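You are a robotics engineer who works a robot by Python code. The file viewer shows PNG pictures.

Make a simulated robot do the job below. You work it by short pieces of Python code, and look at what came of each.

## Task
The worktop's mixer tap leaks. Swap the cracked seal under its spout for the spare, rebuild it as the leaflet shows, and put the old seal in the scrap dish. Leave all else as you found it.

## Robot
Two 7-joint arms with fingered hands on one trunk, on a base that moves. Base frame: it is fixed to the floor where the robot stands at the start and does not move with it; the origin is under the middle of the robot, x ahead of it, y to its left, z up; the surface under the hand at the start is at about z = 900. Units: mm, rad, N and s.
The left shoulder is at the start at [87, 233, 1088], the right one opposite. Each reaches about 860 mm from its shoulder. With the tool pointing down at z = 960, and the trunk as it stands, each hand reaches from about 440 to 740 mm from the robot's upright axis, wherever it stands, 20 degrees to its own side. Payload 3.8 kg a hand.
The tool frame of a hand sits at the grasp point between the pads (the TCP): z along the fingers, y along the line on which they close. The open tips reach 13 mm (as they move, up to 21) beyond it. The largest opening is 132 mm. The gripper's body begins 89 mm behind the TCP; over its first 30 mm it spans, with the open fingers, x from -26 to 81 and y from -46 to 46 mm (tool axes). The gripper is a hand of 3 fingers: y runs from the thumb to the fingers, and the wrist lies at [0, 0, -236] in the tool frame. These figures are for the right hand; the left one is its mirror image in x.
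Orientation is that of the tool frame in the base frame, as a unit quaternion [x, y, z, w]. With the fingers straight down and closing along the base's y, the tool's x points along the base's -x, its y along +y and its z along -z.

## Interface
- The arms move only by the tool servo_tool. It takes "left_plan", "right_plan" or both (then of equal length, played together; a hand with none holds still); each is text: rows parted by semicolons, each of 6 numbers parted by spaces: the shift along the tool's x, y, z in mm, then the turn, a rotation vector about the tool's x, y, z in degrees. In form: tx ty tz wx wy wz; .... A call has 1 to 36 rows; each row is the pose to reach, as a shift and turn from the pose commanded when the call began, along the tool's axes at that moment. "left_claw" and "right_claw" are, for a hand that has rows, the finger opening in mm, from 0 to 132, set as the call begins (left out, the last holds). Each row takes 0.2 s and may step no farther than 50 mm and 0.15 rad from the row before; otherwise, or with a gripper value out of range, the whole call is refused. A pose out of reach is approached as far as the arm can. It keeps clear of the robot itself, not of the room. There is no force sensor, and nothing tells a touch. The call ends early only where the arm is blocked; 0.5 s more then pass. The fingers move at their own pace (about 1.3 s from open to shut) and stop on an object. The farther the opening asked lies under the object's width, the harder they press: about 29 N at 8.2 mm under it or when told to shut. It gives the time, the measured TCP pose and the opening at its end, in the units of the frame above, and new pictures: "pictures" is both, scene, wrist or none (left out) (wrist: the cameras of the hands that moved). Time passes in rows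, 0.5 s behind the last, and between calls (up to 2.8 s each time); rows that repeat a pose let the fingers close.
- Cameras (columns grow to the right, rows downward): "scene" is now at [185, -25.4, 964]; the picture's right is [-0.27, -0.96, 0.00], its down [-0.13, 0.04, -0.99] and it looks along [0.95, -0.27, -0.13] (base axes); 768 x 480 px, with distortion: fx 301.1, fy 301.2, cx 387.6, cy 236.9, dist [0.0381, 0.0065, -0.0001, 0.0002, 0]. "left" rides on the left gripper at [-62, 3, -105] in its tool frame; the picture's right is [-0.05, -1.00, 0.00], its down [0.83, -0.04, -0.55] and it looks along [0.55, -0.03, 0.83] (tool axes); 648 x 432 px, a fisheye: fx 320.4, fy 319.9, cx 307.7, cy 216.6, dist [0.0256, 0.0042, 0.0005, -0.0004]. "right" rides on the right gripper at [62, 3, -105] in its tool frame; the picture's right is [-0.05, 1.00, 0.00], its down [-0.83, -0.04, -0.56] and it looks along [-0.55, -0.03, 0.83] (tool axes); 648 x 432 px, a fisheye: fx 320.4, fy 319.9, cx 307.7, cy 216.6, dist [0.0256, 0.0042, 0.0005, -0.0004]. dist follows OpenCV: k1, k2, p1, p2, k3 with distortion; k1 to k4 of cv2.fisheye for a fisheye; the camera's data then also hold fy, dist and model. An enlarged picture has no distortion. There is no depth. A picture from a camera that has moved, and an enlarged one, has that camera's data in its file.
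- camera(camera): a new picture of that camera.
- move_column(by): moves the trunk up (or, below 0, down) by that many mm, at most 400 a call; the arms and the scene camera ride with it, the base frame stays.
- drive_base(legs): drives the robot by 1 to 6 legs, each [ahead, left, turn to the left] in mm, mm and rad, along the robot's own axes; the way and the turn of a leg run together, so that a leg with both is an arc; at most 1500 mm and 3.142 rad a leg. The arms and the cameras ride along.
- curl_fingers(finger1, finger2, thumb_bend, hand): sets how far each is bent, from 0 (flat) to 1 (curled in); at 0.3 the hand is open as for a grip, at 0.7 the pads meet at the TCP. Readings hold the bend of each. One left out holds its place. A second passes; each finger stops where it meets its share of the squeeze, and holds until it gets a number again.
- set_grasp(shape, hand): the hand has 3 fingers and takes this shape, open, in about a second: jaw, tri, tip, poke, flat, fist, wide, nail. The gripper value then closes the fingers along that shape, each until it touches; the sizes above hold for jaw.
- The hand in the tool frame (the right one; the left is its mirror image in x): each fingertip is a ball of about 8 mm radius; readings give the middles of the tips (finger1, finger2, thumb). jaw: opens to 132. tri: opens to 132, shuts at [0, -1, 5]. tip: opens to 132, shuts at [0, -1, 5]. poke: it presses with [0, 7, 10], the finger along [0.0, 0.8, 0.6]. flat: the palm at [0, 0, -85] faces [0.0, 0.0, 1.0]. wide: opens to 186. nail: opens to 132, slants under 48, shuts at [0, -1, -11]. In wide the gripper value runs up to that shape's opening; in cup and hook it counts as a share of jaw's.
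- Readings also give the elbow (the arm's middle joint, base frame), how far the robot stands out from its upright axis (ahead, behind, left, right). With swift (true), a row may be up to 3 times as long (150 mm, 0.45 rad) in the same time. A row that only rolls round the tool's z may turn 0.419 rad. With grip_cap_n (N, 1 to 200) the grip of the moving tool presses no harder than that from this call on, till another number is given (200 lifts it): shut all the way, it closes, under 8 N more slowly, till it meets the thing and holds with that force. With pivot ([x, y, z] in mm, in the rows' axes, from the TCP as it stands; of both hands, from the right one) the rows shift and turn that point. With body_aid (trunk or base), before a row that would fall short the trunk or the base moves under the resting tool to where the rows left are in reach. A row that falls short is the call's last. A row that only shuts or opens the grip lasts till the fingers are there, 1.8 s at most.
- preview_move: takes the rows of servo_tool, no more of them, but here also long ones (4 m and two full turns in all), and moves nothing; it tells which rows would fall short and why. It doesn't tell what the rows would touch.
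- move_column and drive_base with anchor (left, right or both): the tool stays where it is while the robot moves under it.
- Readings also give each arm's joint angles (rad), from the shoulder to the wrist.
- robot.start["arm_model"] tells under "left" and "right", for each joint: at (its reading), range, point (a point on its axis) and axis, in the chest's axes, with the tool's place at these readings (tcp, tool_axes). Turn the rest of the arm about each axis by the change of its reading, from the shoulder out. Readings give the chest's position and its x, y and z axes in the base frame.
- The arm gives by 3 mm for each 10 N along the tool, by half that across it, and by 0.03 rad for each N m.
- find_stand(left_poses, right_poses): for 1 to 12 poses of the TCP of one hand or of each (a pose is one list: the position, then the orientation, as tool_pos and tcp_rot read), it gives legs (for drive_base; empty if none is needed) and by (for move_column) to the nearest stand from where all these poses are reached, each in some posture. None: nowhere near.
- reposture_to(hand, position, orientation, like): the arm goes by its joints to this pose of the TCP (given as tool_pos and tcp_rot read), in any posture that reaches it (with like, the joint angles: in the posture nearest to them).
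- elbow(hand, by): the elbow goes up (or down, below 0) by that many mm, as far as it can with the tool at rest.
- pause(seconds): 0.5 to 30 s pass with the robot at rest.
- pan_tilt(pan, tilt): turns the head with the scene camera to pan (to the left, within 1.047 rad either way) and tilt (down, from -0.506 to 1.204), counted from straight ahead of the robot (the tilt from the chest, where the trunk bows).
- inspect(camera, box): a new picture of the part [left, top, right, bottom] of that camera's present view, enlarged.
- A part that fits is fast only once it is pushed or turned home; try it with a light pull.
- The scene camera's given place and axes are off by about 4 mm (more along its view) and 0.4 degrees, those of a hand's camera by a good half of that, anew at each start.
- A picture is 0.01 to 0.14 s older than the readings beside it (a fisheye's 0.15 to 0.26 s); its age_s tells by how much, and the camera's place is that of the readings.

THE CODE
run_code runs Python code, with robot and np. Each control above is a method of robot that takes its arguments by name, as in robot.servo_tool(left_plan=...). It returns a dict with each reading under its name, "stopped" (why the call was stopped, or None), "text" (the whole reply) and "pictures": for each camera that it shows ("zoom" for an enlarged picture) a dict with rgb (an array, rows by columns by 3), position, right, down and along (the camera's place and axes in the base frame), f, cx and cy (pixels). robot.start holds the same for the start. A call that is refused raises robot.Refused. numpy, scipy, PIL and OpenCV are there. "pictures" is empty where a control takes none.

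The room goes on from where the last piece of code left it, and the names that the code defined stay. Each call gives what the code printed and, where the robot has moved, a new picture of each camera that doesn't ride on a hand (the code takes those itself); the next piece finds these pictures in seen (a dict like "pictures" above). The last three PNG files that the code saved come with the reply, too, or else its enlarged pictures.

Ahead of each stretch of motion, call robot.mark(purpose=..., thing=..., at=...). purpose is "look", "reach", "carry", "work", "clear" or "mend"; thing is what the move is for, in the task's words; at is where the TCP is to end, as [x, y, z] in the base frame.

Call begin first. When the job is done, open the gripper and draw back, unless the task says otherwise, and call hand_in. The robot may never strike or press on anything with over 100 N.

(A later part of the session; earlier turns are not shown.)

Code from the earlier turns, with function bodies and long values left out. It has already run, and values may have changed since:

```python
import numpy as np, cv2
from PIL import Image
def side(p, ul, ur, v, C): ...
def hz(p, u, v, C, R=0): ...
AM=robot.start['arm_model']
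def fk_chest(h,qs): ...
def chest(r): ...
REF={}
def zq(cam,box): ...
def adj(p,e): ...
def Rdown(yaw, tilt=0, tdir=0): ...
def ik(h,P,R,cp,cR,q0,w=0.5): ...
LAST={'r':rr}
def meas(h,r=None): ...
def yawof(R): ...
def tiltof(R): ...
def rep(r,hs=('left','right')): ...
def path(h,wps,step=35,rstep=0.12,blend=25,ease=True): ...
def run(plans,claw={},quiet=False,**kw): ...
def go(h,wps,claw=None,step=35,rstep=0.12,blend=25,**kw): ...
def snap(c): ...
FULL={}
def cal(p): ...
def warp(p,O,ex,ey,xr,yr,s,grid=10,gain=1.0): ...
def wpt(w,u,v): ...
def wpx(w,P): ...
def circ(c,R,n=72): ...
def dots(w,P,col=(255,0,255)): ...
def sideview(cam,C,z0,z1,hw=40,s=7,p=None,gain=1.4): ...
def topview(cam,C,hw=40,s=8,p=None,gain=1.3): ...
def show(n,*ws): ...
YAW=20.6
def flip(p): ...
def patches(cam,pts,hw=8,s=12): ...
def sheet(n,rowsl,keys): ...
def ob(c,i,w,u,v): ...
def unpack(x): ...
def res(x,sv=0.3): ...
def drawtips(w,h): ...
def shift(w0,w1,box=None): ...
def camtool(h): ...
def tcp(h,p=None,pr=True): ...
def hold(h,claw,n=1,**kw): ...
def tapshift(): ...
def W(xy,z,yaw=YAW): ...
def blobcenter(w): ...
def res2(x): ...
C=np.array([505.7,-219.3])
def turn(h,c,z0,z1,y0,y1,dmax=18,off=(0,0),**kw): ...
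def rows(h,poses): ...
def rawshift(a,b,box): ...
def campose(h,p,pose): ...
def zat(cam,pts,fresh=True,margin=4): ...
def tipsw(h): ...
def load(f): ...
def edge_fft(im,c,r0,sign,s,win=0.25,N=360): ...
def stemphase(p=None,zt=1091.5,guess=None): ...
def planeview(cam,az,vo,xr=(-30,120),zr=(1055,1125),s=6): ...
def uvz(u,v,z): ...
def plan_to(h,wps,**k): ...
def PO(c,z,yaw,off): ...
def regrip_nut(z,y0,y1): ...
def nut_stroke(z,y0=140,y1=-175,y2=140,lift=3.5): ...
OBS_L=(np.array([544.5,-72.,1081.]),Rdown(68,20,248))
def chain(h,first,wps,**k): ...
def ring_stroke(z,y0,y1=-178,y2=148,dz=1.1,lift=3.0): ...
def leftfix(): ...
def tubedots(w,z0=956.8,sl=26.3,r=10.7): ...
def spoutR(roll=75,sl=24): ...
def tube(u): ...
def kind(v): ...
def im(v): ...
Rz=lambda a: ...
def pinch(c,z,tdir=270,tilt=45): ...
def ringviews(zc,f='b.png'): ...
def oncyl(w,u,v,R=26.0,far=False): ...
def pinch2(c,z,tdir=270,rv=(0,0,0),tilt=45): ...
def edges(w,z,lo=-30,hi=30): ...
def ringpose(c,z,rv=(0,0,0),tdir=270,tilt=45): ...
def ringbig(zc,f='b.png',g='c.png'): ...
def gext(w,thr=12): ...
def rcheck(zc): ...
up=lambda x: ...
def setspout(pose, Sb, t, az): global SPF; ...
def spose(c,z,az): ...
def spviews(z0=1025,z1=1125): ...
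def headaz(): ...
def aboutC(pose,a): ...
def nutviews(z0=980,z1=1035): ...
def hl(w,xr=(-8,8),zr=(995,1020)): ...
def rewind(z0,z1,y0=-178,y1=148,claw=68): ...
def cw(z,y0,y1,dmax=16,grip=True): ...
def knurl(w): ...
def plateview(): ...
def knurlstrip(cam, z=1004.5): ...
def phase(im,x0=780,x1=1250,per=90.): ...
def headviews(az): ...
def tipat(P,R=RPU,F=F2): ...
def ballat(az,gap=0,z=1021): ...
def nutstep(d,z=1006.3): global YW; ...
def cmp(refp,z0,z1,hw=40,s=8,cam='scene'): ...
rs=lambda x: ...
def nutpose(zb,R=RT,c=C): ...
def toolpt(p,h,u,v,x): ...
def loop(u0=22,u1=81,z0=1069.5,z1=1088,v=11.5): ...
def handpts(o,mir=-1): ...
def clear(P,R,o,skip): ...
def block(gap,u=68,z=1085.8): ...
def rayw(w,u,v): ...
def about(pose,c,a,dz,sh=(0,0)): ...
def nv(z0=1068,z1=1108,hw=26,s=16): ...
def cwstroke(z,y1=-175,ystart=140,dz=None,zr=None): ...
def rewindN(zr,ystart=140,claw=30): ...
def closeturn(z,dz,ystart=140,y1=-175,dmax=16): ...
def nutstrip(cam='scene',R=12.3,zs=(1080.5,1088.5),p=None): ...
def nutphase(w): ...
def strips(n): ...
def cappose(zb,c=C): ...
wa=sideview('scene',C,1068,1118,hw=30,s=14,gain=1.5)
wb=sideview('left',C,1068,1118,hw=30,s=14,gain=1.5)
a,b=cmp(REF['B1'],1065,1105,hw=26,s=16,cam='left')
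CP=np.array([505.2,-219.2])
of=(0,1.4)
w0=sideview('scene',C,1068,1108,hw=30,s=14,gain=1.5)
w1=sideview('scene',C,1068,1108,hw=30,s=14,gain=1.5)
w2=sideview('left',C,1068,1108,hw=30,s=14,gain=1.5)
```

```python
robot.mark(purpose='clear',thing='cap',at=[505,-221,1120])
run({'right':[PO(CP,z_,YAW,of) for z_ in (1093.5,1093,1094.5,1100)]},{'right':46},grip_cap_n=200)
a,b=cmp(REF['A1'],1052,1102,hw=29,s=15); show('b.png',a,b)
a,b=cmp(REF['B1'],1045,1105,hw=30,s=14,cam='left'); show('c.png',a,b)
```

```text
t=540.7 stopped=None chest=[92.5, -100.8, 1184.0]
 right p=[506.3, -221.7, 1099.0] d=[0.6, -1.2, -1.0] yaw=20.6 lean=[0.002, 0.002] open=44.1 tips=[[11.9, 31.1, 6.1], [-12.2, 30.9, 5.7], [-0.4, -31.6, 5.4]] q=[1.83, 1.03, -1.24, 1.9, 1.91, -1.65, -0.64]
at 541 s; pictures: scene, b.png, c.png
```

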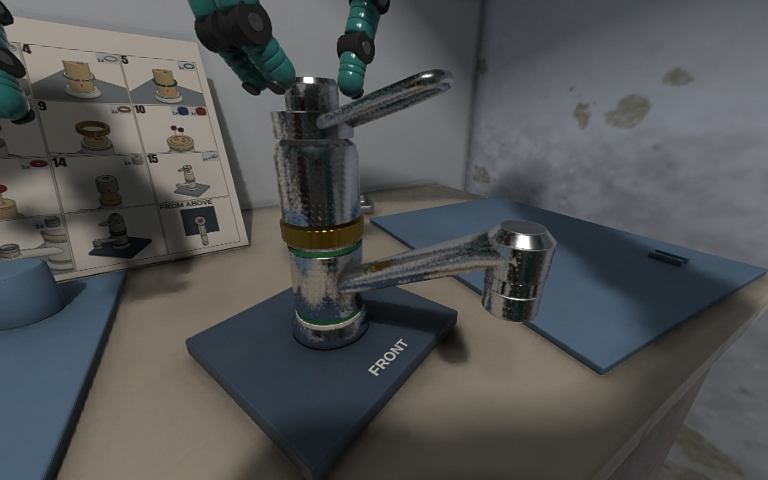

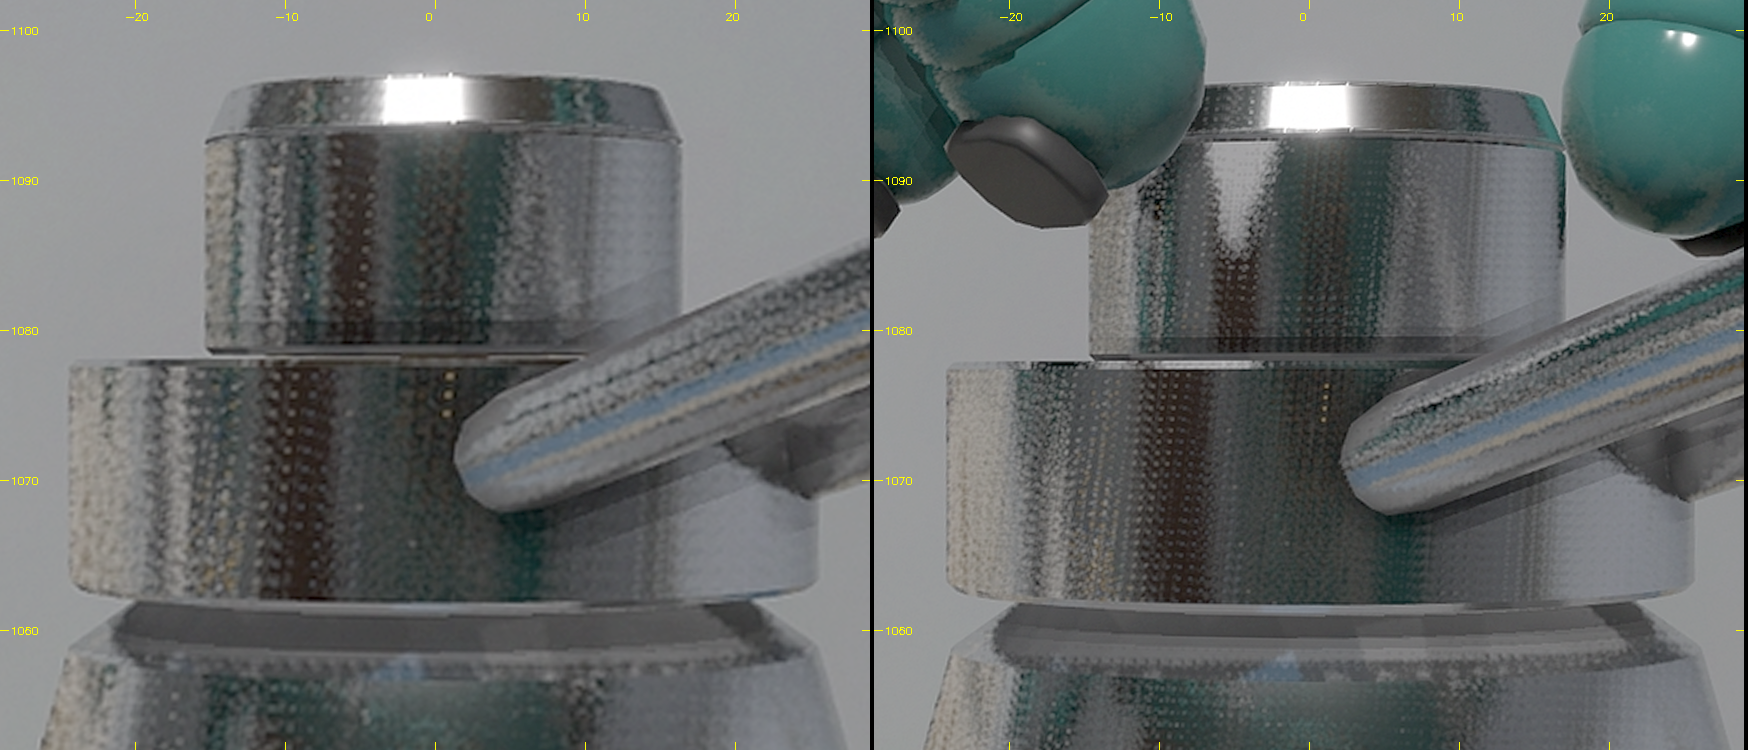

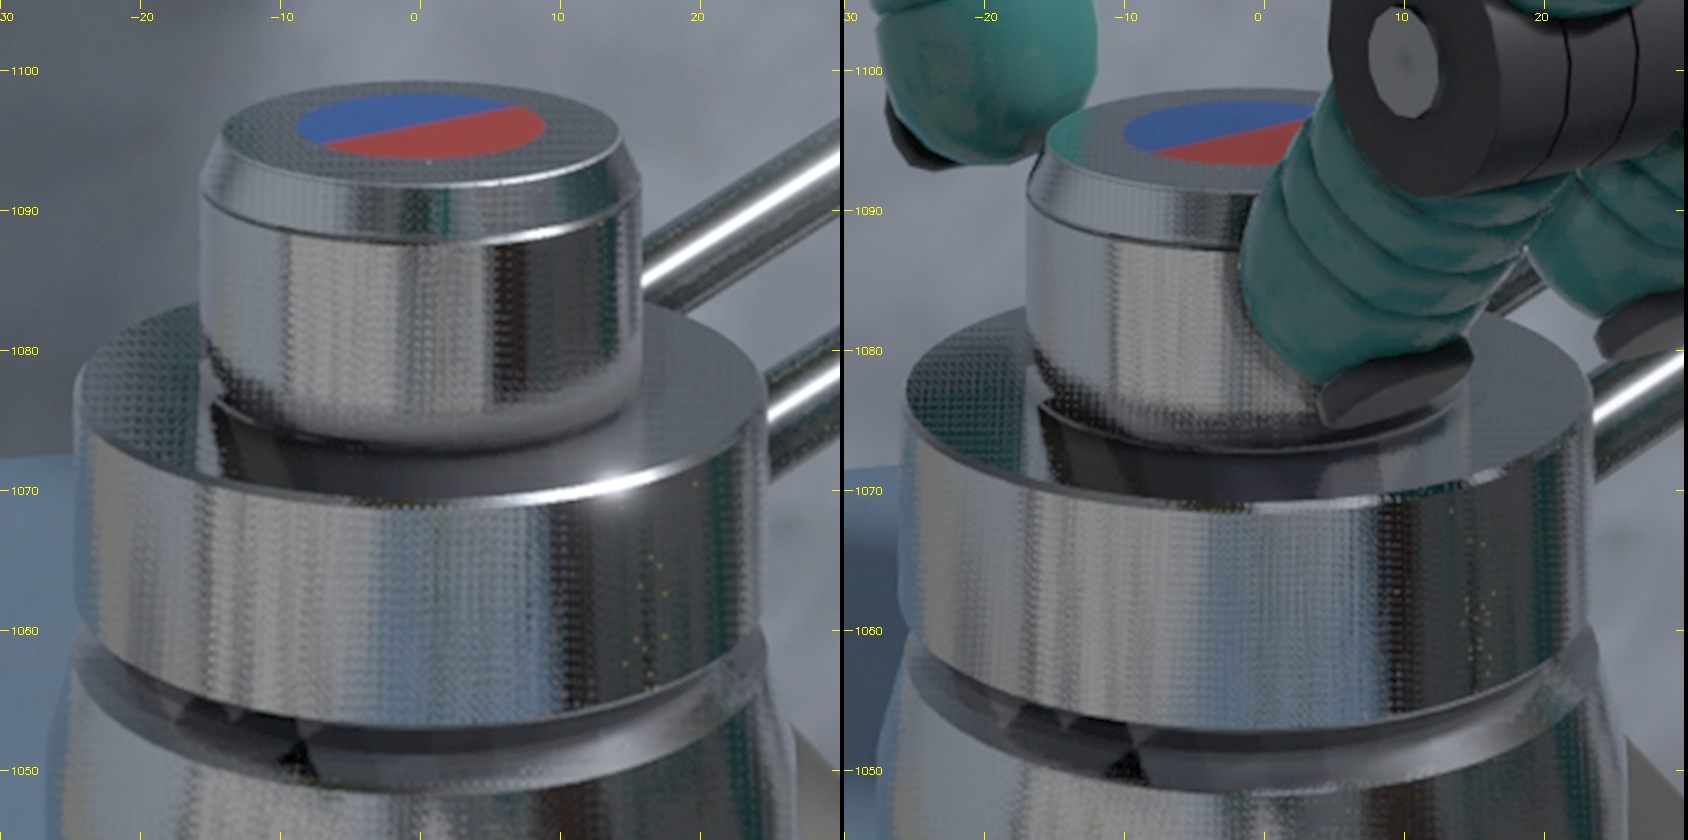

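```python
cp,cR=chest(LAST['r']); qr=np.array(LAST['r']['right_joint angles']); rgR=np.array(AM['right']['range']); print(rgR.round(2).tolist())
TAP=np.array([[*C,z_] for z_ in (1000,1040,1080,1096)]+[uvz(u_,0,1072+0.3*(u_-22)) for u_ in (40,65,90)]+[uvz(131,0,1033)])
def segd(A,B,Q):
    t=np.clip((Q-A)@(B-A)/((B-A)@(B-A)),0,1); return np.linalg.norm(A+t[:,None]*(B-A)-Q,axis=1).min()
OS=np.array([491,100.]); DISH=np.array([815,-378.])
for nm,Pz,yaws,tl in (('seal',np.r_[OS,922],(-180,-90,0,90,180),[(0,0),(10,60)]),('dish',np.r_[DISH,935],(-90,-45,0,45,90),[(0,0),(12,0),(18,0),(25,0)])):
    for t_,td in tl:
        for y in yaws:
            R=Rdown(y,t_,td); q,e,el=ik('right',Pz,R,cp,cR,qr); m=np.minimum(q-rgR[:,0],rgR[:,1]-q).min()
            Wp=Pz-236*R[:,2]; print(nm,t_,y,'err %.1f m %.2f'%(e,m),q.round(2).tolist(),el.round(0),'tap %.0f'%segd(el,Wp,TAP))
```

```text
[[-1.15, 2.97], [-0.4, 2.57], [-2.57, 2.57], [0.03, 2.51], [-2.86, 2.86], [-2.01, 2.01], [-3.0, 3.0]]
seal 0 -180 err 32.0 m 0.00 [1.83, 0.04, -1.47, 1.29, 1.57, -1.34, -3.0] [ 432. -208. 1211.] tap 127
seal 0 -90 err 0.0 m 0.37 [1.85, -0.03, -1.49, 1.06, 1.73, -1.38, 1.43] [ 421. -186. 1211.] tap 136
seal 0 0 err 0.0 m 0.37 [1.85, -0.03, -1.49, 1.06, 1.73, -1.38, -0.14] [ 421. -186. 1210.] tap 135
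seal 0 90 err 0.0 m 0.37 [1.85, -0.03, -1.48, 1.06, 1.72, -1.38, -1.71] [ 421. -186. 1210.] tap 134
seal 0 180 err 32.0 m 0.00 [1.83, 0.04, -1.47, 1.29, 1.57, -1.34, -3.0] [ 432. -208. 1211.] tap 127
seal 10 -180 err 13.2 m 0.00 [1.86, 0.13, -1.54, 1.41, 1.57, -1.14, -3.0] [ 439. -229. 1228.] tap 139
seal 10 -90 err 0.0 m 0.51 [1.8, 0.1, -1.46, 1.33, 1.56, -1.23, 1.59] [ 440. -228. 1208.] tap 120
seal 10 0 err 0.0 m 0.51 [1.8, 0.1, -1.46, 1.33, 1.56, -1.23, 0.02] [ 440. -228. 1208.] tap 120
seal 10 90 err 0.0 m 0.51 [1.8, 0.1, -1.46, 1.33, 1.56, -1.23, -1.55] [ 440. -228. 1208.] tap 120
seal 10 180 err 13.2 m 0.00 [1.86, 0.13, -1.54, 1.41, 1.57, -1.14, -3.0] [ 439. -229. 1228.] tap 139
dish 0 -90 err 38.5 m 0.16 [1.61, 0.47, -1.45, 0.19, 1.73, -1.36, 0.04] [ 457. -357. 1184.] tap 143
dish 0 -45 err 38.5 m 0.16 [1.61, 0.47, -1.45, 0.19, 1.73, -1.36, -0.75] [ 457. -357. 1184.] tap 143
dish 0 0 err 38.5 m 0.16 [1.61, 0.47, -1.46, 0.19, 1.74, -1.36, -1.53] [ 457. -357. 1184.] tap 143
dish 0 45 err 38.6 m 0.16 [1.61, 0.47, -1.46, 0.19, 1.75, -1.36, -2.32] [ 457. -357. 1184.] tap 143
dish 0 90 err 39.8 m 0.00 [1.59, 0.52, -1.32, 0.32, 1.58, -1.37, -3.0] [ 456. -374. 1185.] tap 157
dish 12 -90 err 7.0 m 0.16 [1.6, 0.47, -1.44, 0.19, 1.73, -1.26, 0.04] [ 457. -358. 1181.] tap 143
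dish 12 -45 err 7.0 m 0.16 [1.6, 0.47, -1.44, 0.19, 1.73, -1.26, -0.75] [ 457. -358. 1181.] tap 143
dish 12 0 err 7.0 m 0.16 [1.6, 0.47, -1.44, 0.19, 1.73, -1.26, -1.53] [ 457. -358. 1181.] tap 143
dish 12 45 err 7.1 m 0.16 [1.6, 0.47, -1.45, 0.19, 1.74, -1.26, -2.32] [ 457. -358. 1181.] tap 143
dish 12 90 err 8.8 m 0.00 [1.57, 0.54, -1.32, 0.36, 1.58, -1.27, -3.0] [ 455. -383. 1182.] tap 162
dish 18 -90 err 0.0 m 0.56 [1.49, 0.64, -1.12, 0.6, 1.36, -1.24, 0.26] [ 446. -421. 1170.] tap 187
dish 18 -45 err 0.0 m 0.56 [1.49, 0.64, -1.12, 0.6, 1.36, -1.24, -0.53] [ 446. -421. 1170.] tap 187
dish 18 0 err 0.0 m 0.56 [1.49, 0.64, -1.13, 0.6, 1.36, -1.24, -1.31] [ 446. -421. 1170.] tap 187
dish 18 45 err 0.0 m 0.56 [1.5, 0.64, -1.16, 0.59, 1.4, -1.23, -2.1] [ 446. -421. 1173.] tap 188
dish 18 90 err 0.0 m 0.12 [1.52, 0.65, -1.24, 0.59, 1.47, -1.21, -2.88] [ 447. -421. 1177.] tap 190
dish 25 -90 err 0.0 m 0.86 [1.42, 0.77, -1.14, 0.9, 1.28, -1.14, 0.44] [ 430. -466. 1163.] tap 218
dish 25 -45 err 0.0 m 0.86 [1.42, 0.77, -1.14, 0.9, 1.28, -1.14, -0.34] [ 430. -466. 1163.] tap 218
dish 25 0 err 0.0 m 0.86 [1.42, 0.77, -1.14, 0.9, 1.29, -1.13, -1.13] [ 430. -466. 1164.] tap 218
dish 25 45 err 0.0 m 0.86 [1.44, 0.78, -1.2, 0.9, 1.33, -1.11, -1.91] [ 430. -467. 1169.] tap 219
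dish 25 90 err 0.0 m 0.32 [1.48, 0.79, -1.32, 0.9, 1.42, -1.06, -2.68] [ 431. -466. 1181.] tap 223
at 541 s; pictures: none, as the robot has not moved
```

```python
p=snap('right'); Image.fromarray(p['rgb']).save('a.png')
w=topview('right',np.r_[DISH,920],hw=80,s=5,gain=1.5); w2=topview('left',np.r_[DISH,920],hw=80,s=5,gain=1.5); show('b.png',w,w2)
show('c.png',w['src']['rgb'],w2['src']['rgb'])
```

```text
at 541 s; pictures: a.png, b.png, c.png
```

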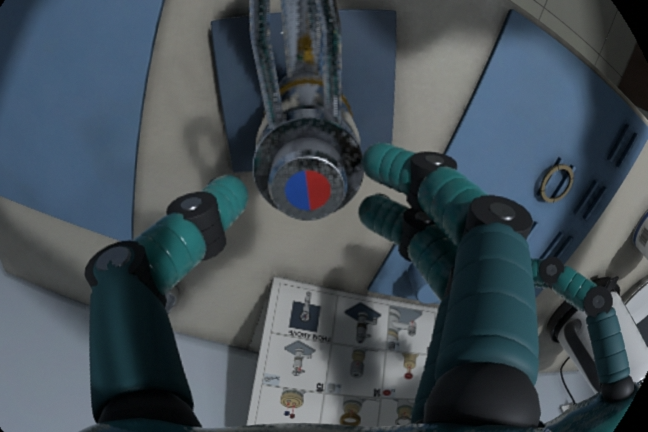

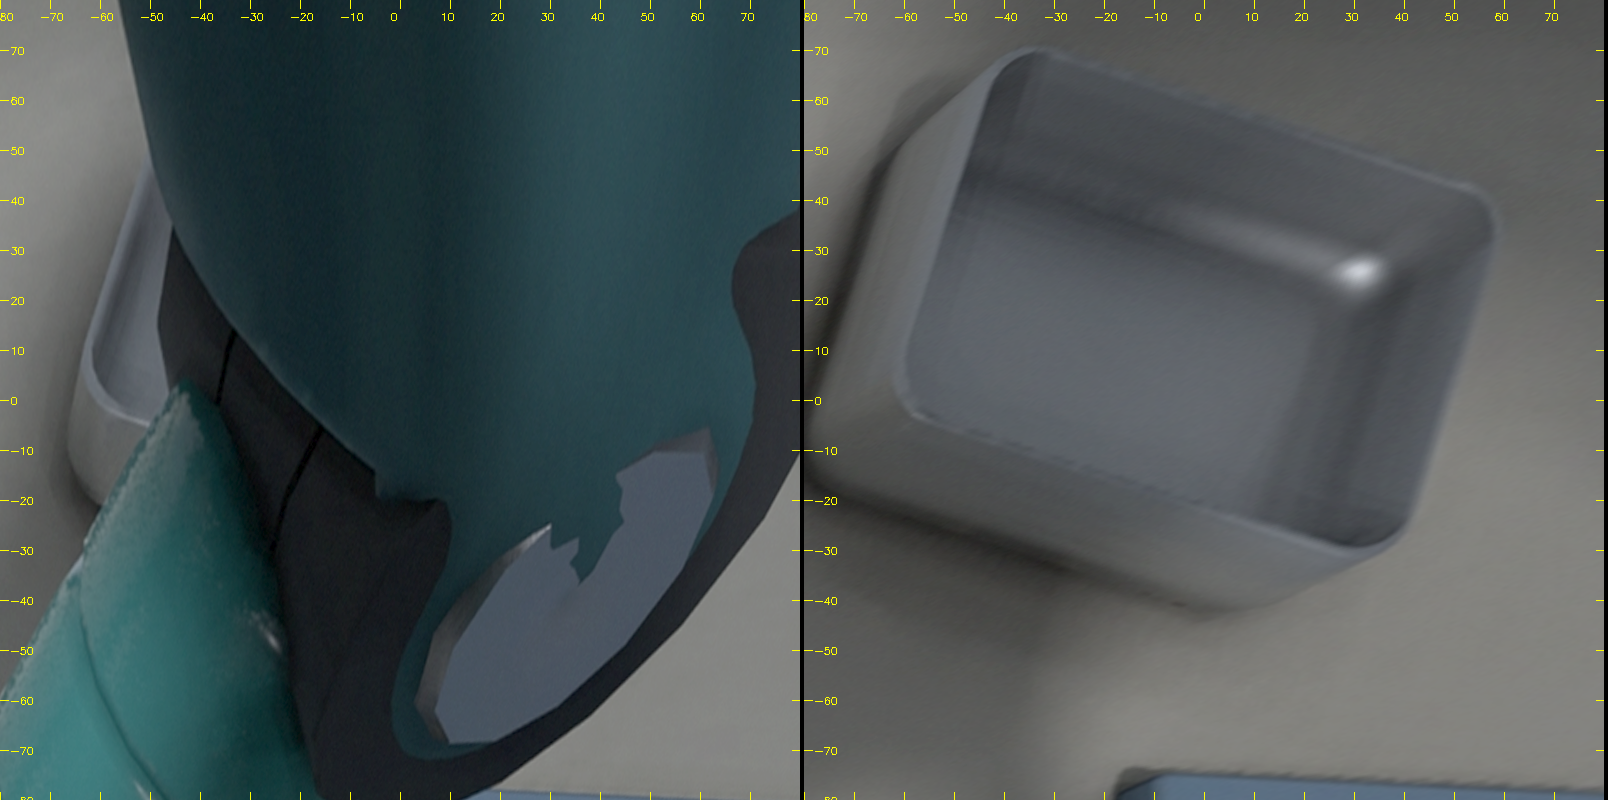

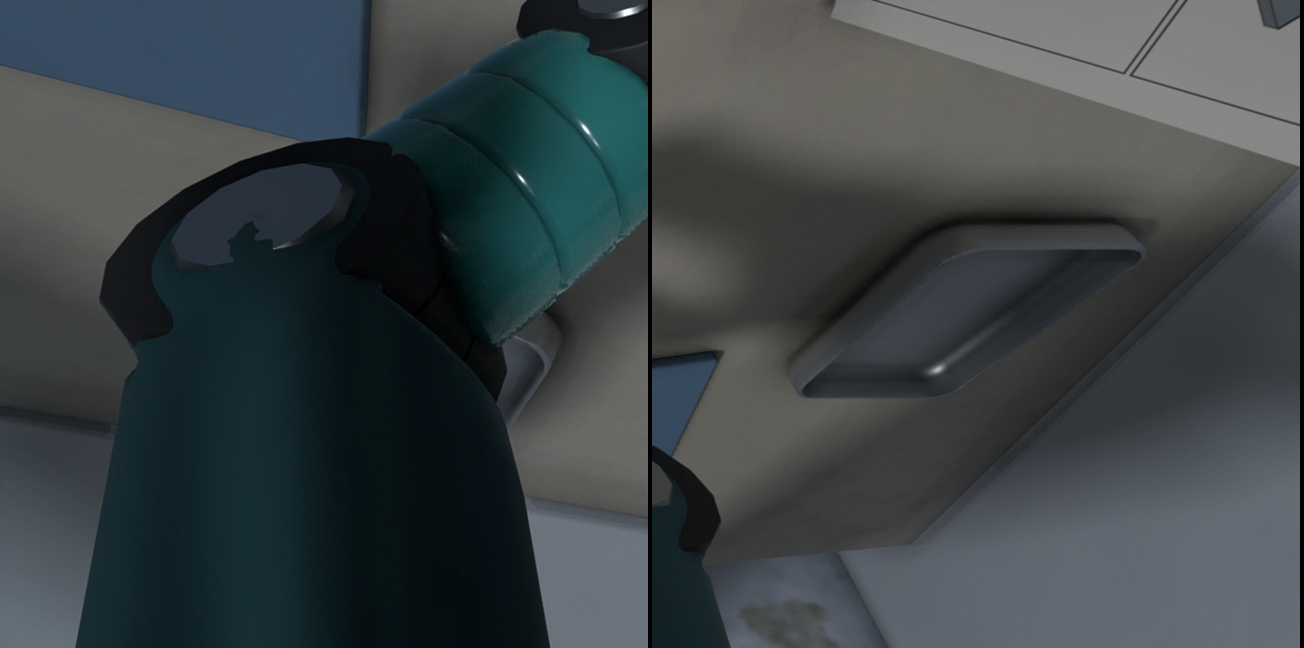

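```python
w=topview('right',np.r_[OS,918],hw=60,s=6,gain=1.6); dots(w,circ(np.r_[OS,918],26.3)); show('a.png',w)
DISH=np.array([836,-378.])
for t_,td in ((20,-10),(24,-10),(24,-17),(28,-17)):
    R=Rdown(-17,t_,td); q,e,el=ik('right',np.r_[DISH,928],R,cp,cR,qr); print(t_,td,'err %.1f'%e,q.round(2).tolist(),el.round(0))
OFFS=(0,0.7)
wr=[PO(C+[0,2],1122,YAW,OFFS),PO((501,-130),1120,14,OFFS),PO((493,45),1025,3,OFFS),PO(OS,975,0,OFFS),PO(OS,955,0,OFFS)]
pr=path('right',wr,step=32,rstep=0.13,blend=20)
PARK_L=(np.array([425,325,1110.]),OBS_L[1])
pl_=path('left',[(np.array([505,90,1105.]),OBS_L[1]),PARK_L],step=40,blend=30)
n=max(len(pr),len(pl_)); print(len(pr),len(pl_)); pr+= [pr[-1]]*(n-len(pr)); pl_+=[pl_[-1]]*(n-len(pl_))
print(robot.preview_move(right_plan=rows('right',pr),left_plan=rows('left',pl_))['text'])
for (P,R),(Q,S) in zip(pr,pl_):
    q,e,el=ik('right',P,R,cp,cR,qr); print(P.round(0),Q.round(0),'gap %.0f'%np.linalg.norm(P-Q),el.round(0),'tap %.0f'%segd(el,P-236*R[:,2],TAP))
```

```text
20 -10 err 1.0 [1.58, 0.44, -1.32, 0.19, 1.53, -1.14, -1.19] [ 457. -352. 1173.]
24 -10 err 0.0 [1.46, 0.6, -1.1, 0.6, 1.21, -1.16, -0.96] [ 447. -413. 1160.]
24 -17 err 0.0 [1.48, 0.57, -1.12, 0.56, 1.18, -1.18, -0.95] [ 450. -401. 1162.]
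28 -17 err 0.0 [1.45, 0.65, -1.16, 0.75, 1.13, -1.14, -0.82] [ 443. -427. 1158.]
14 12
every row is in reach
left fingertips at the last pose, as now bent (base frame): [[413.0, 343.0, 1101.0], [404.0, 321.0, 1109.0], [443.0, 319.0, 1106.0]]
right fingertips at the last pose, as now bent (base frame): [[479.0, 130.0, 949.0], [503.0, 130.0, 950.0], [491.0, 67.0, 950.0]]
[ 506. -216. 1114.] [ 539.  -51. 1084.] gap 171 [ 379. -487. 1353.] tap 255
[ 504. -191. 1121.] [ 530.  -14. 1090.] gap 182 [ 388. -467. 1358.] tap 262
[ 503. -159. 1121.] [ 521.   24. 1095.] gap 185 [ 400. -440. 1358.] tap 262
[ 501. -128. 1117.] [ 512.   61. 1101.] gap 190 [ 410. -413. 1356.] tap 260
[ 500. -100. 1103.] [ 502.   98. 1105.] gap 198 [ 420. -388. 1349.] tap 250
[ 498.  -72. 1088.] [ 490.  135. 1106.] gap 208 [ 428. -362. 1339.] tap 239
[ 497.  -44. 1073.] [ 477.  172. 1107.] gap 220 [ 434. -336. 1329.] tap 228
[ 496.  -16. 1058.] [ 465.  209. 1108.] gap 233 [ 437. -309. 1317.] tap 218
[ 495.   11. 1043.] [ 452.  246. 1108.] gap 247 [ 438. -281. 1305.] tap 209
[ 493.   39. 1027.] [ 439.  283. 1109.] gap 263 [ 435. -253. 1291.] tap 198
[ 492.   64. 1007.] [ 429.  312. 1110.] gap 276 [ 431. -228. 1274.] tap 184
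[491.  87. 986.] [ 425.  325. 1110.] gap 277 [ 425. -203. 1256.] tap 171
[491.  99. 966.] [ 425.  325. 1110.] gap 276 [ 421. -189. 1240.] tap 161
[491.  99. 955.] [ 425.  325. 1110.] gap 282 [ 421. -188. 1233.] tap 155
at 541 s; pictures: scene, a.png
```

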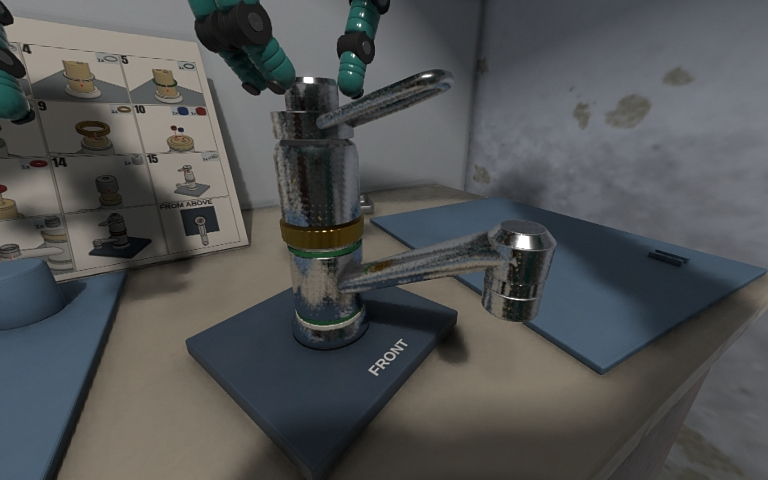

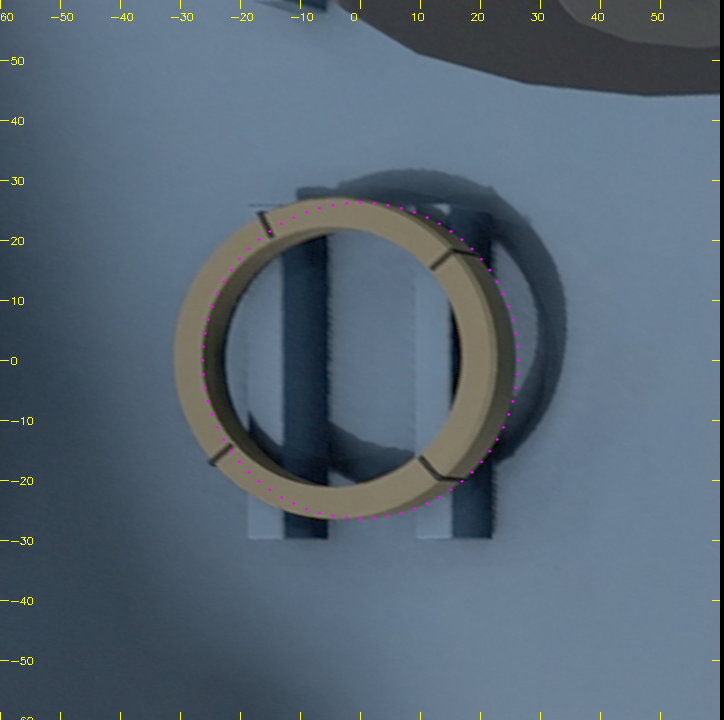

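```python
OS=np.array([491.5,102.])
wr=[PO(C+[0,1],1124,YAW,OFFS),PO((501,-130),1122,14,OFFS),PO((493,45),1025,3,OFFS),PO(OS,975,0,OFFS),PO(OS,952,0,OFFS)]
pr=path('right',wr,step=32,rstep=0.13,blend=18)
robot.mark(purpose='reach',thing='old seal',at=PO(OS,922,0,OFFS)[0].round(0).tolist())
r=run({'right':pr,'left':pl_[:len(pr)]},{'right':68,'left':60}); print(r['right_elbow'],r['left_elbow']); tcp('right')
w=topview('right',np.r_[OS,918.3],hw=50,s=8,gain=1.6); dots(w,circ(np.r_[OS,918.3],26.3))
w2=sideview('left',OS,890,970,hw=60,s=7,gain=1.6); dots(w2,circ(np.r_[OS,918.3],26.3)); show('a.png',w,w2)
Image.fromarray(FULL['left']['rgb']).save('b.png')
```

```text
t=544.7 stopped=None chest=[92.7, -100.7, 1183.9]
 right p=[491.8, 100.0, 952.7] d=[0.3, -1.3, 0.7] yaw=0.2 lean=[0.0, -0.004] open=67.9 tips=[[11.7, 41.5, 6.0], [-11.9, 42.2, 4.9], [-0.7, -42.7, 5.5]] q=[1.9, -0.01, -1.45, 1.06, 1.76, -1.42, -0.14]
 left p=[425.1, 326.7, 1111.3] d=[0.1, 1.7, 1.3] yaw=67.9 lean=[-0.13, -0.318] open=58.7 tips=[[-11.8, 36.6, 4.4], [11.8, 37.2, 5.1], [0.3, -38.7, 4.2]] q=[1.26, 1.92, -0.99, 1.77, -0.88, 1.71, -0.12]
[419.1, -186.9, 1228.3] [161.7, 444.0, 1298.3]
  true right [492.41, 101.14, 951.71] d [0.91, -0.16, -0.29] yaw 0.29 lean [-0.0001, -0.0045]
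at 545 s; pictures: scene, a.png, b.png
```

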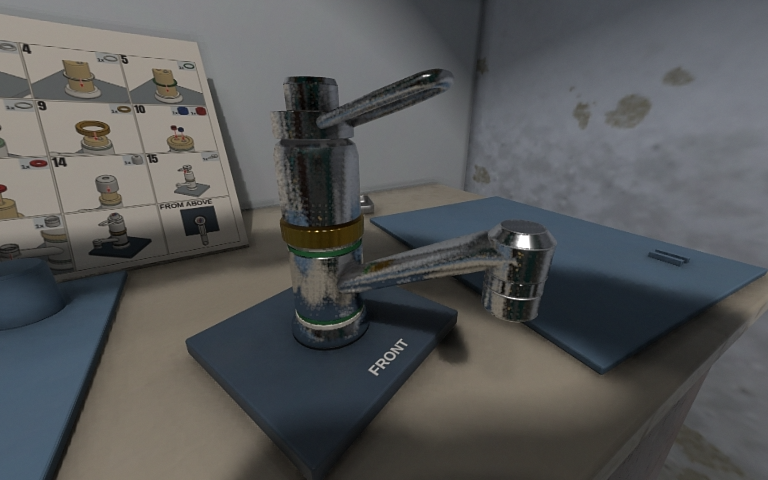

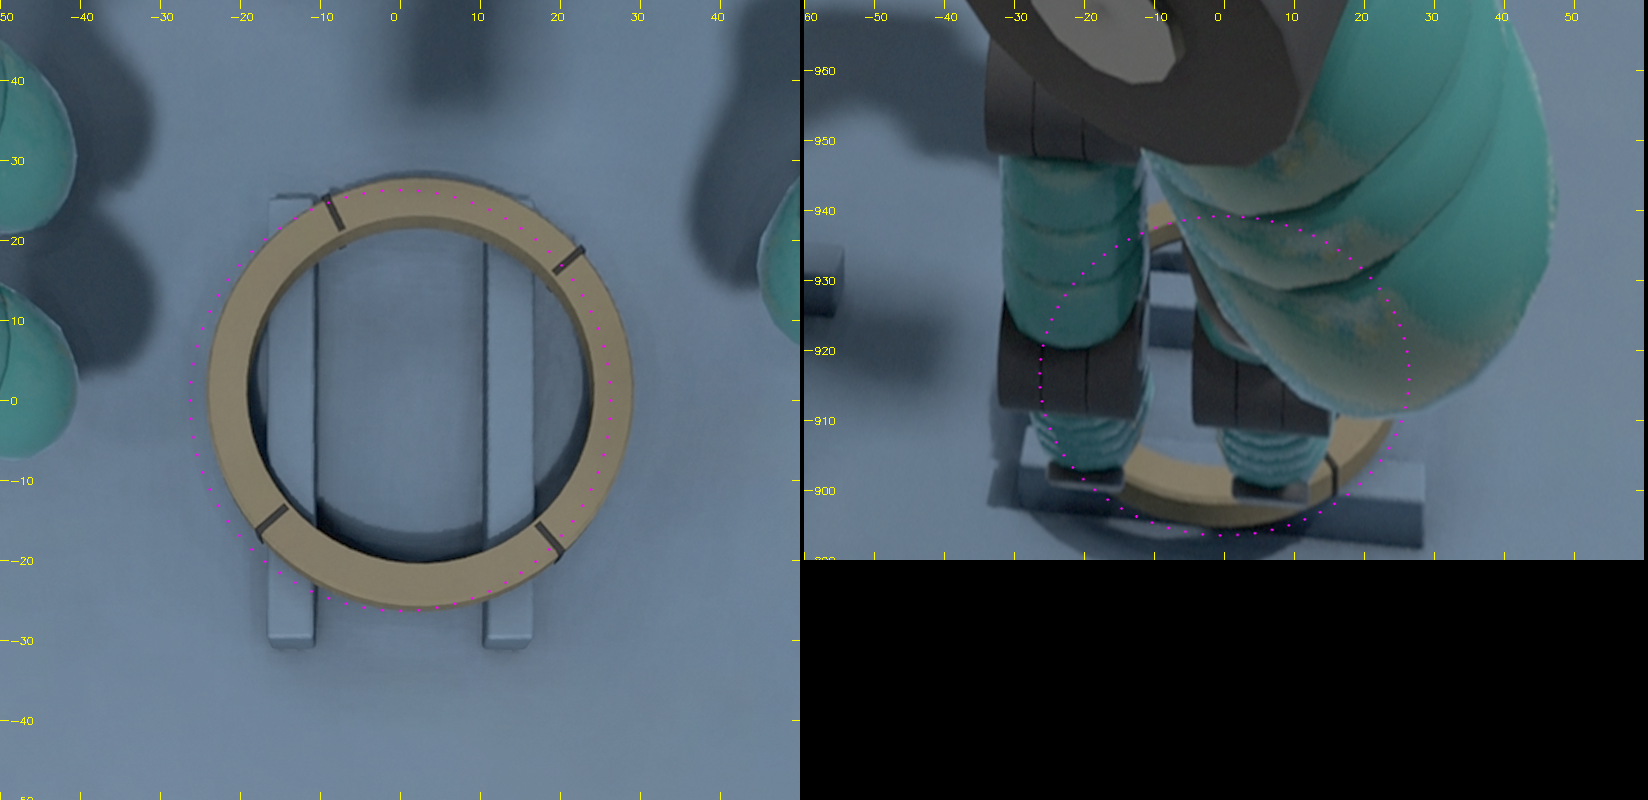

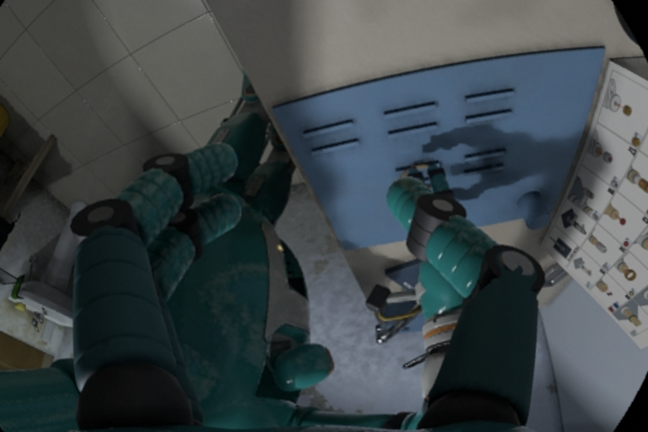

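```python
OS=np.array([492.3,99.5])
r=run({'right':[PO(OS,z_,0,OFFS) for z_ in (945,936,928,924,922.4)]},{'right':63}); print(r['right_elbow']); tcp('right')
w0=topview('right',np.r_[OS,918.3],hw=50,s=8,gain=1.6); dots(w0,circ(np.r_[OS,918.3],26.3))
r=run({'right':[PO(OS,922.4,0,OFFS)]*4},{'right':36},grip_cap_n=9); tcp('right')
w=topview('right',np.r_[OS,918.3],hw=50,s=8,gain=1.6); dots(w,circ(np.r_[OS,918.3],26.3)); show('a.png',w0,w)
```

```text
t=546.2 stopped=None chest=[92.6, -100.8, 1183.9]
 right p=[492.7, 98.7, 924.2] d=[0.4, -0.1, 1.8] yaw=0.2 lean=[0.0, -0.004] open=62.5 tips=[[11.7, 39.5, 5.6], [-11.5, 38.6, 4.6], [0.7, -41.2, 3.9]] q=[1.85, -0.02, -1.48, 1.06, 1.72, -1.39, -0.14]
[418.9, -191.0, 1209.0]
  true right [493.33, 99.2, 922.1] d [1.03, 0.4, -0.3] yaw 0.36 lean [-0.0018, -0.0028]
t=547.5 stopped=None chest=[92.7, -100.8, 1183.9]
 right p=[492.7, 98.6, 924.1] d=[0.4, -0.2, 1.7] yaw=0.2 lean=[0.0, -0.004] open=45.3 tips=[[12.5, 31.0, 4.9], [-11.5, 29.2, 4.6], [-0.7, -31.7, 4.0]] q=[1.85, -0.02, -1.48, 1.06, 1.72, -1.39, -0.14]
  true right [493.38, 99.18, 922.07] d [1.08, 0.38, -0.33] yaw 0.35 lean [-0.0023, -0.0029]
at 548 s; pictures: scene, a.png
```

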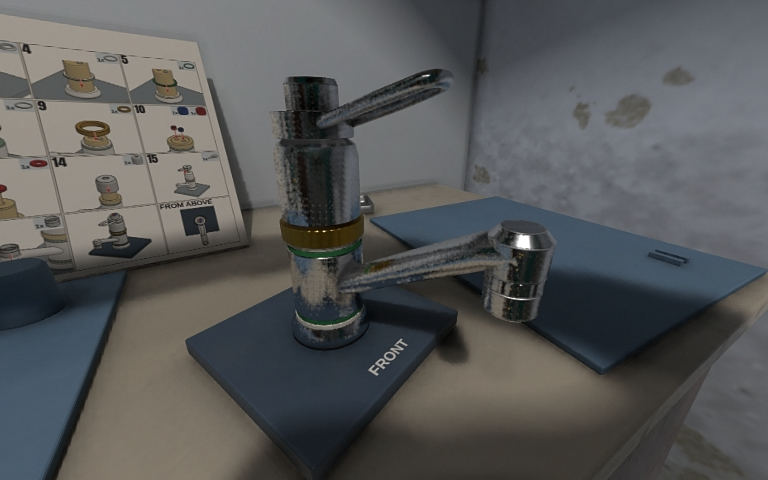

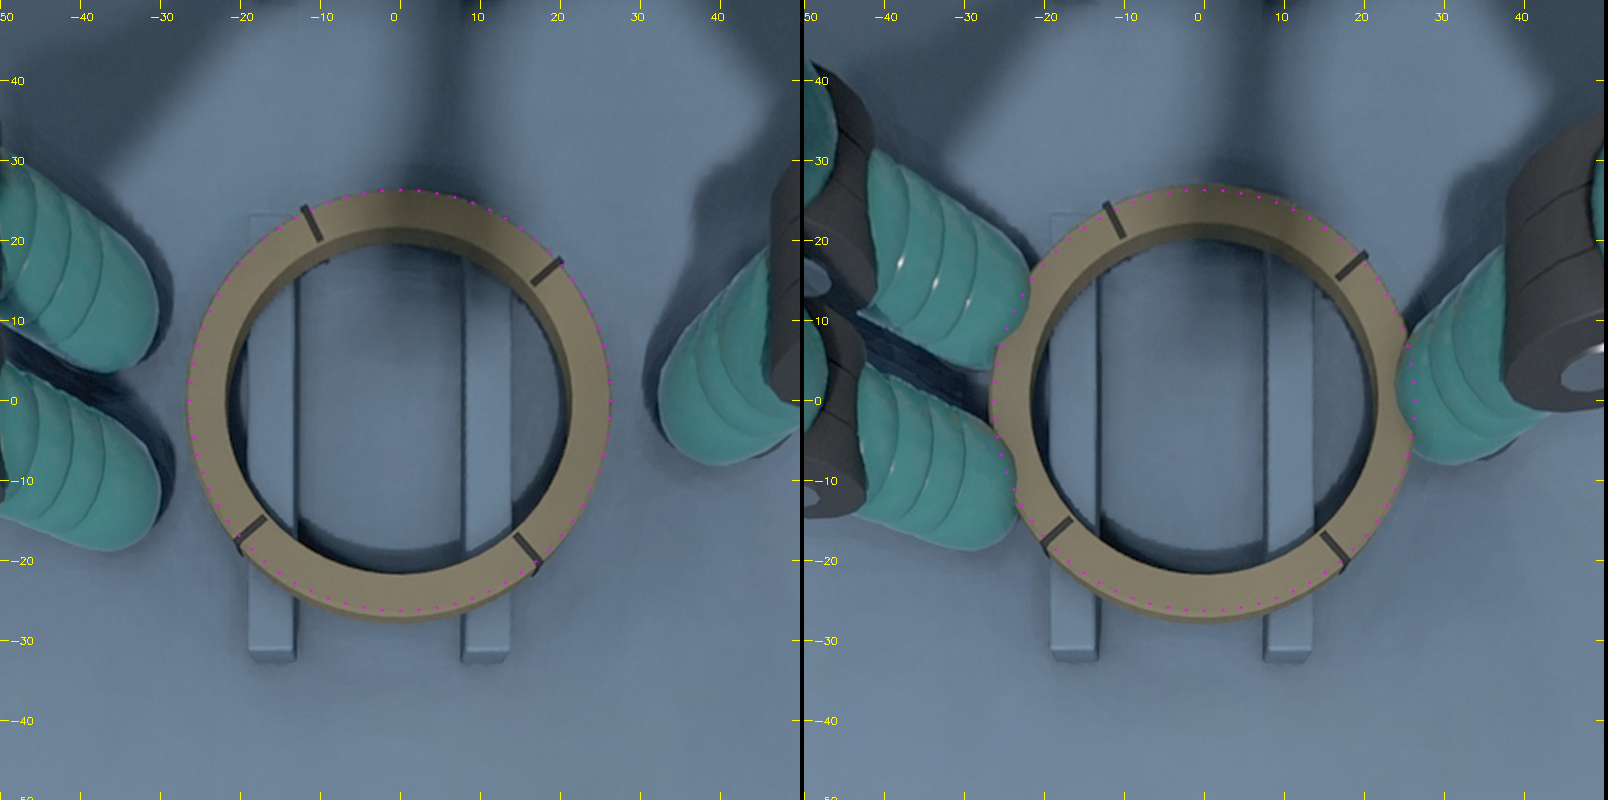

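```python
robot.mark(purpose='carry',thing='old seal',at=[836,-378,930])
r=run({'right':[PO(OS,z_,0,OFFS) for z_ in (927,935,945)]})
w=topview('right',np.r_[OS,941],hw=50,s=8,gain=1.6); dots(w,circ(np.r_[OS,941],26.3)); show('a.png',w)
RD=Rdown(-17,25,-15); RS=np.array([0,0.5,5.8])
def sealpose(c,z,R=RD): return (np.r_[c,z]-R@RS,R)
wps=[PO(OS+[4,-4],985,0,OFFS),PO((545,10),1050,-2,OFFS),sealpose((615,-160),1075,Rdown(-6,4,-15)),sealpose((700,-300),1045,Rdown(-12,14,-15)),sealpose(DISH+[-18,6],985,Rdown(-17,24,-15)),sealpose(DISH,955)]
ps,txt=plan_to('right',wps,step=34,rstep=0.1,blend=30); print(len(ps),txt)
qq=np.array(r['right_joint angles'])
for P,R in ps[::2]+[ps[-1]]:
    q,e,el=ik('right',P,R,cp,cR,qq); print(P.round(0),'err %.1f'%e,el.round(0),'forearm-tap %.0f'%segd(el,P-236*R[:,2],TAP),'hand-tap %.0f'%segd(P,P-236*R[:,2],TAP))
```

```text
t=548.5 stopped=None chest=[92.6, -100.7, 1183.9]
 right p=[489.9, 98.9, 945.5] d=[-2.4, 0.1, 0.5] yaw=0.2 lean=[0.0, -0.004] open=45.3 tips=[[12.5, 31.0, 4.9], [-11.5, 29.2, 4.6], [-0.7, -31.7, 4.0]] q=[1.88, -0.0, -1.45, 1.08, 1.74, -1.42, -0.14]
22 every row is in reach
right fingertips at the last pose, as now bent (base frame): [[834.0, -346.0, 951.0], [854.0, -355.0, 962.0], [826.0, -410.0, 956.0]]
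[494.  97. 963.] err 0.0 [ 422. -191. 1238.] forearm-tap 158 hand-tap 316
[ 515.   62. 1010.] err 0.0 [ 431. -224. 1270.] forearm-tap 180 hand-tap 281
[ 543.   12. 1045.] err 0.0 [ 438. -268. 1294.] forearm-tap 200 hand-tap 234
[ 568.  -47. 1060.] err 0.0 [ 441. -319. 1308.] forearm-tap 208 hand-tap 183
[ 593. -108. 1071.] err 0.0 [ 437. -367. 1317.] forearm-tap 216 hand-tap 141
[ 620. -169. 1078.] err 0.0 [ 429. -408. 1319.] forearm-tap 224 hand-tap 124
[ 654. -226. 1067.] err 0.0 [ 422. -442. 1308.] forearm-tap 222 hand-tap 142
[ 688. -282. 1054.] err 0.0 [ 416. -469. 1292.] forearm-tap 228 hand-tap 179
[ 734. -322. 1032.] err 0.0 [ 421. -474. 1264.] forearm-tap 230 hand-tap 222
[ 787. -354. 1005.] err 0.0 [ 433. -460. 1227.] forearm-tap 227 hand-tap 258
[ 828. -376.  970.] err 0.0 [ 444. -431. 1189.] forearm-tap 202 hand-tap 276
[ 833. -378.  960.] err 0.0 [ 446. -423. 1180.] forearm-tap 192 hand-tap 278
at 549 s; pictures: scene, a.png
```

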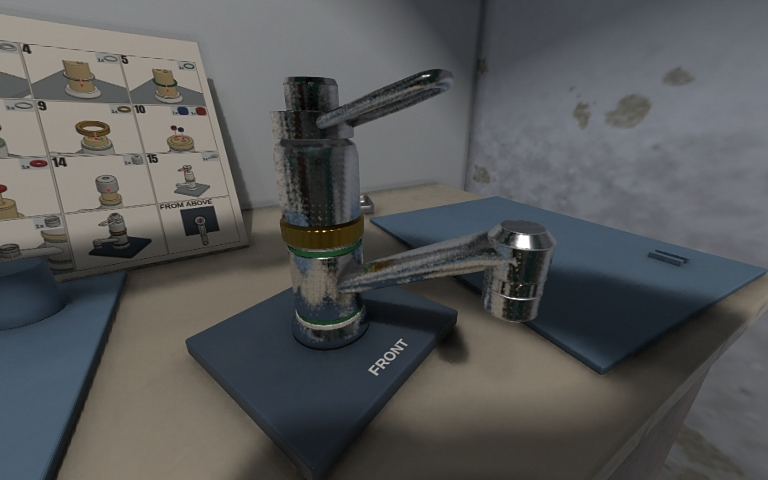

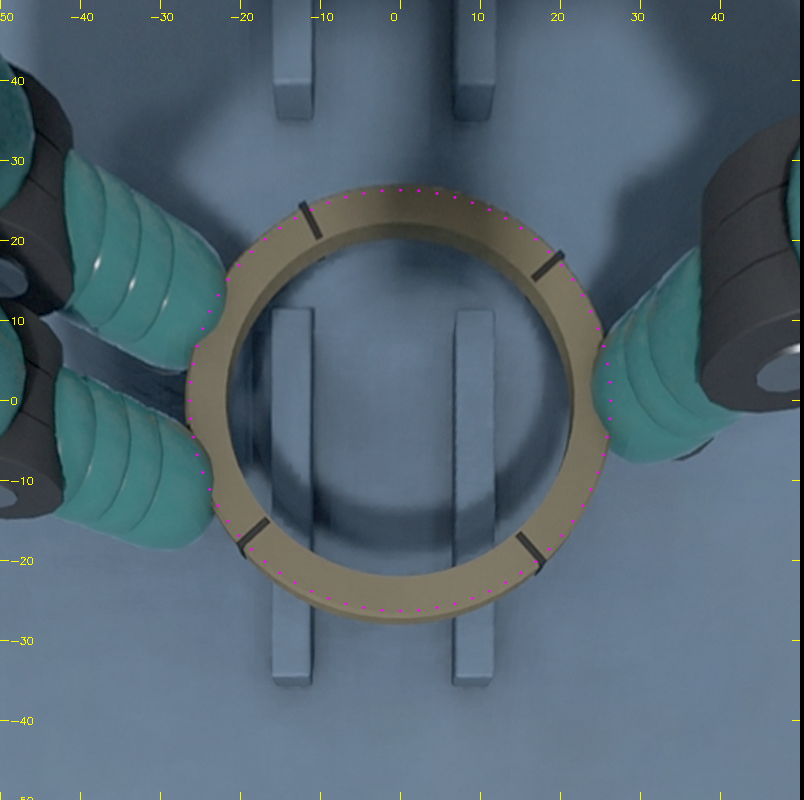

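```python
r=run({'right':ps}); print(r['right_elbow']); tcp('right')
w=topview('right',np.r_[DISH,918],hw=80,s=5,gain=1.6); 
w2=sideview('scene',DISH,890,990,hw=80,s=5,gain=1.6); show('a.png',w,w2)
Image.fromarray(snap('right')['rgb']).save('b.png')
```

```text
t=553.3 stopped=None chest=[92.1, -100.8, 1184.2]
 right p=[834.2, -377.6, 960.9] d=[0.7, 0.2, 0.7] yaw=-16.7 lean=[0.406, -0.111] open=45.2 tips=[[12.5, 31.0, 4.9], [-11.5, 29.2, 4.6], [-0.1, -31.3, 4.4]] q=[1.6, 0.67, -1.45, 0.68, 1.47, -1.12, -0.88]
[447.1, -419.4, 1202.0]
  true right [835.25, -377.61, 959.37] d [1.76, 0.23, -0.88] yaw -16.72 lean [0.404, -0.1134]
at 553 s; pictures: scene, a.png, b.png
```

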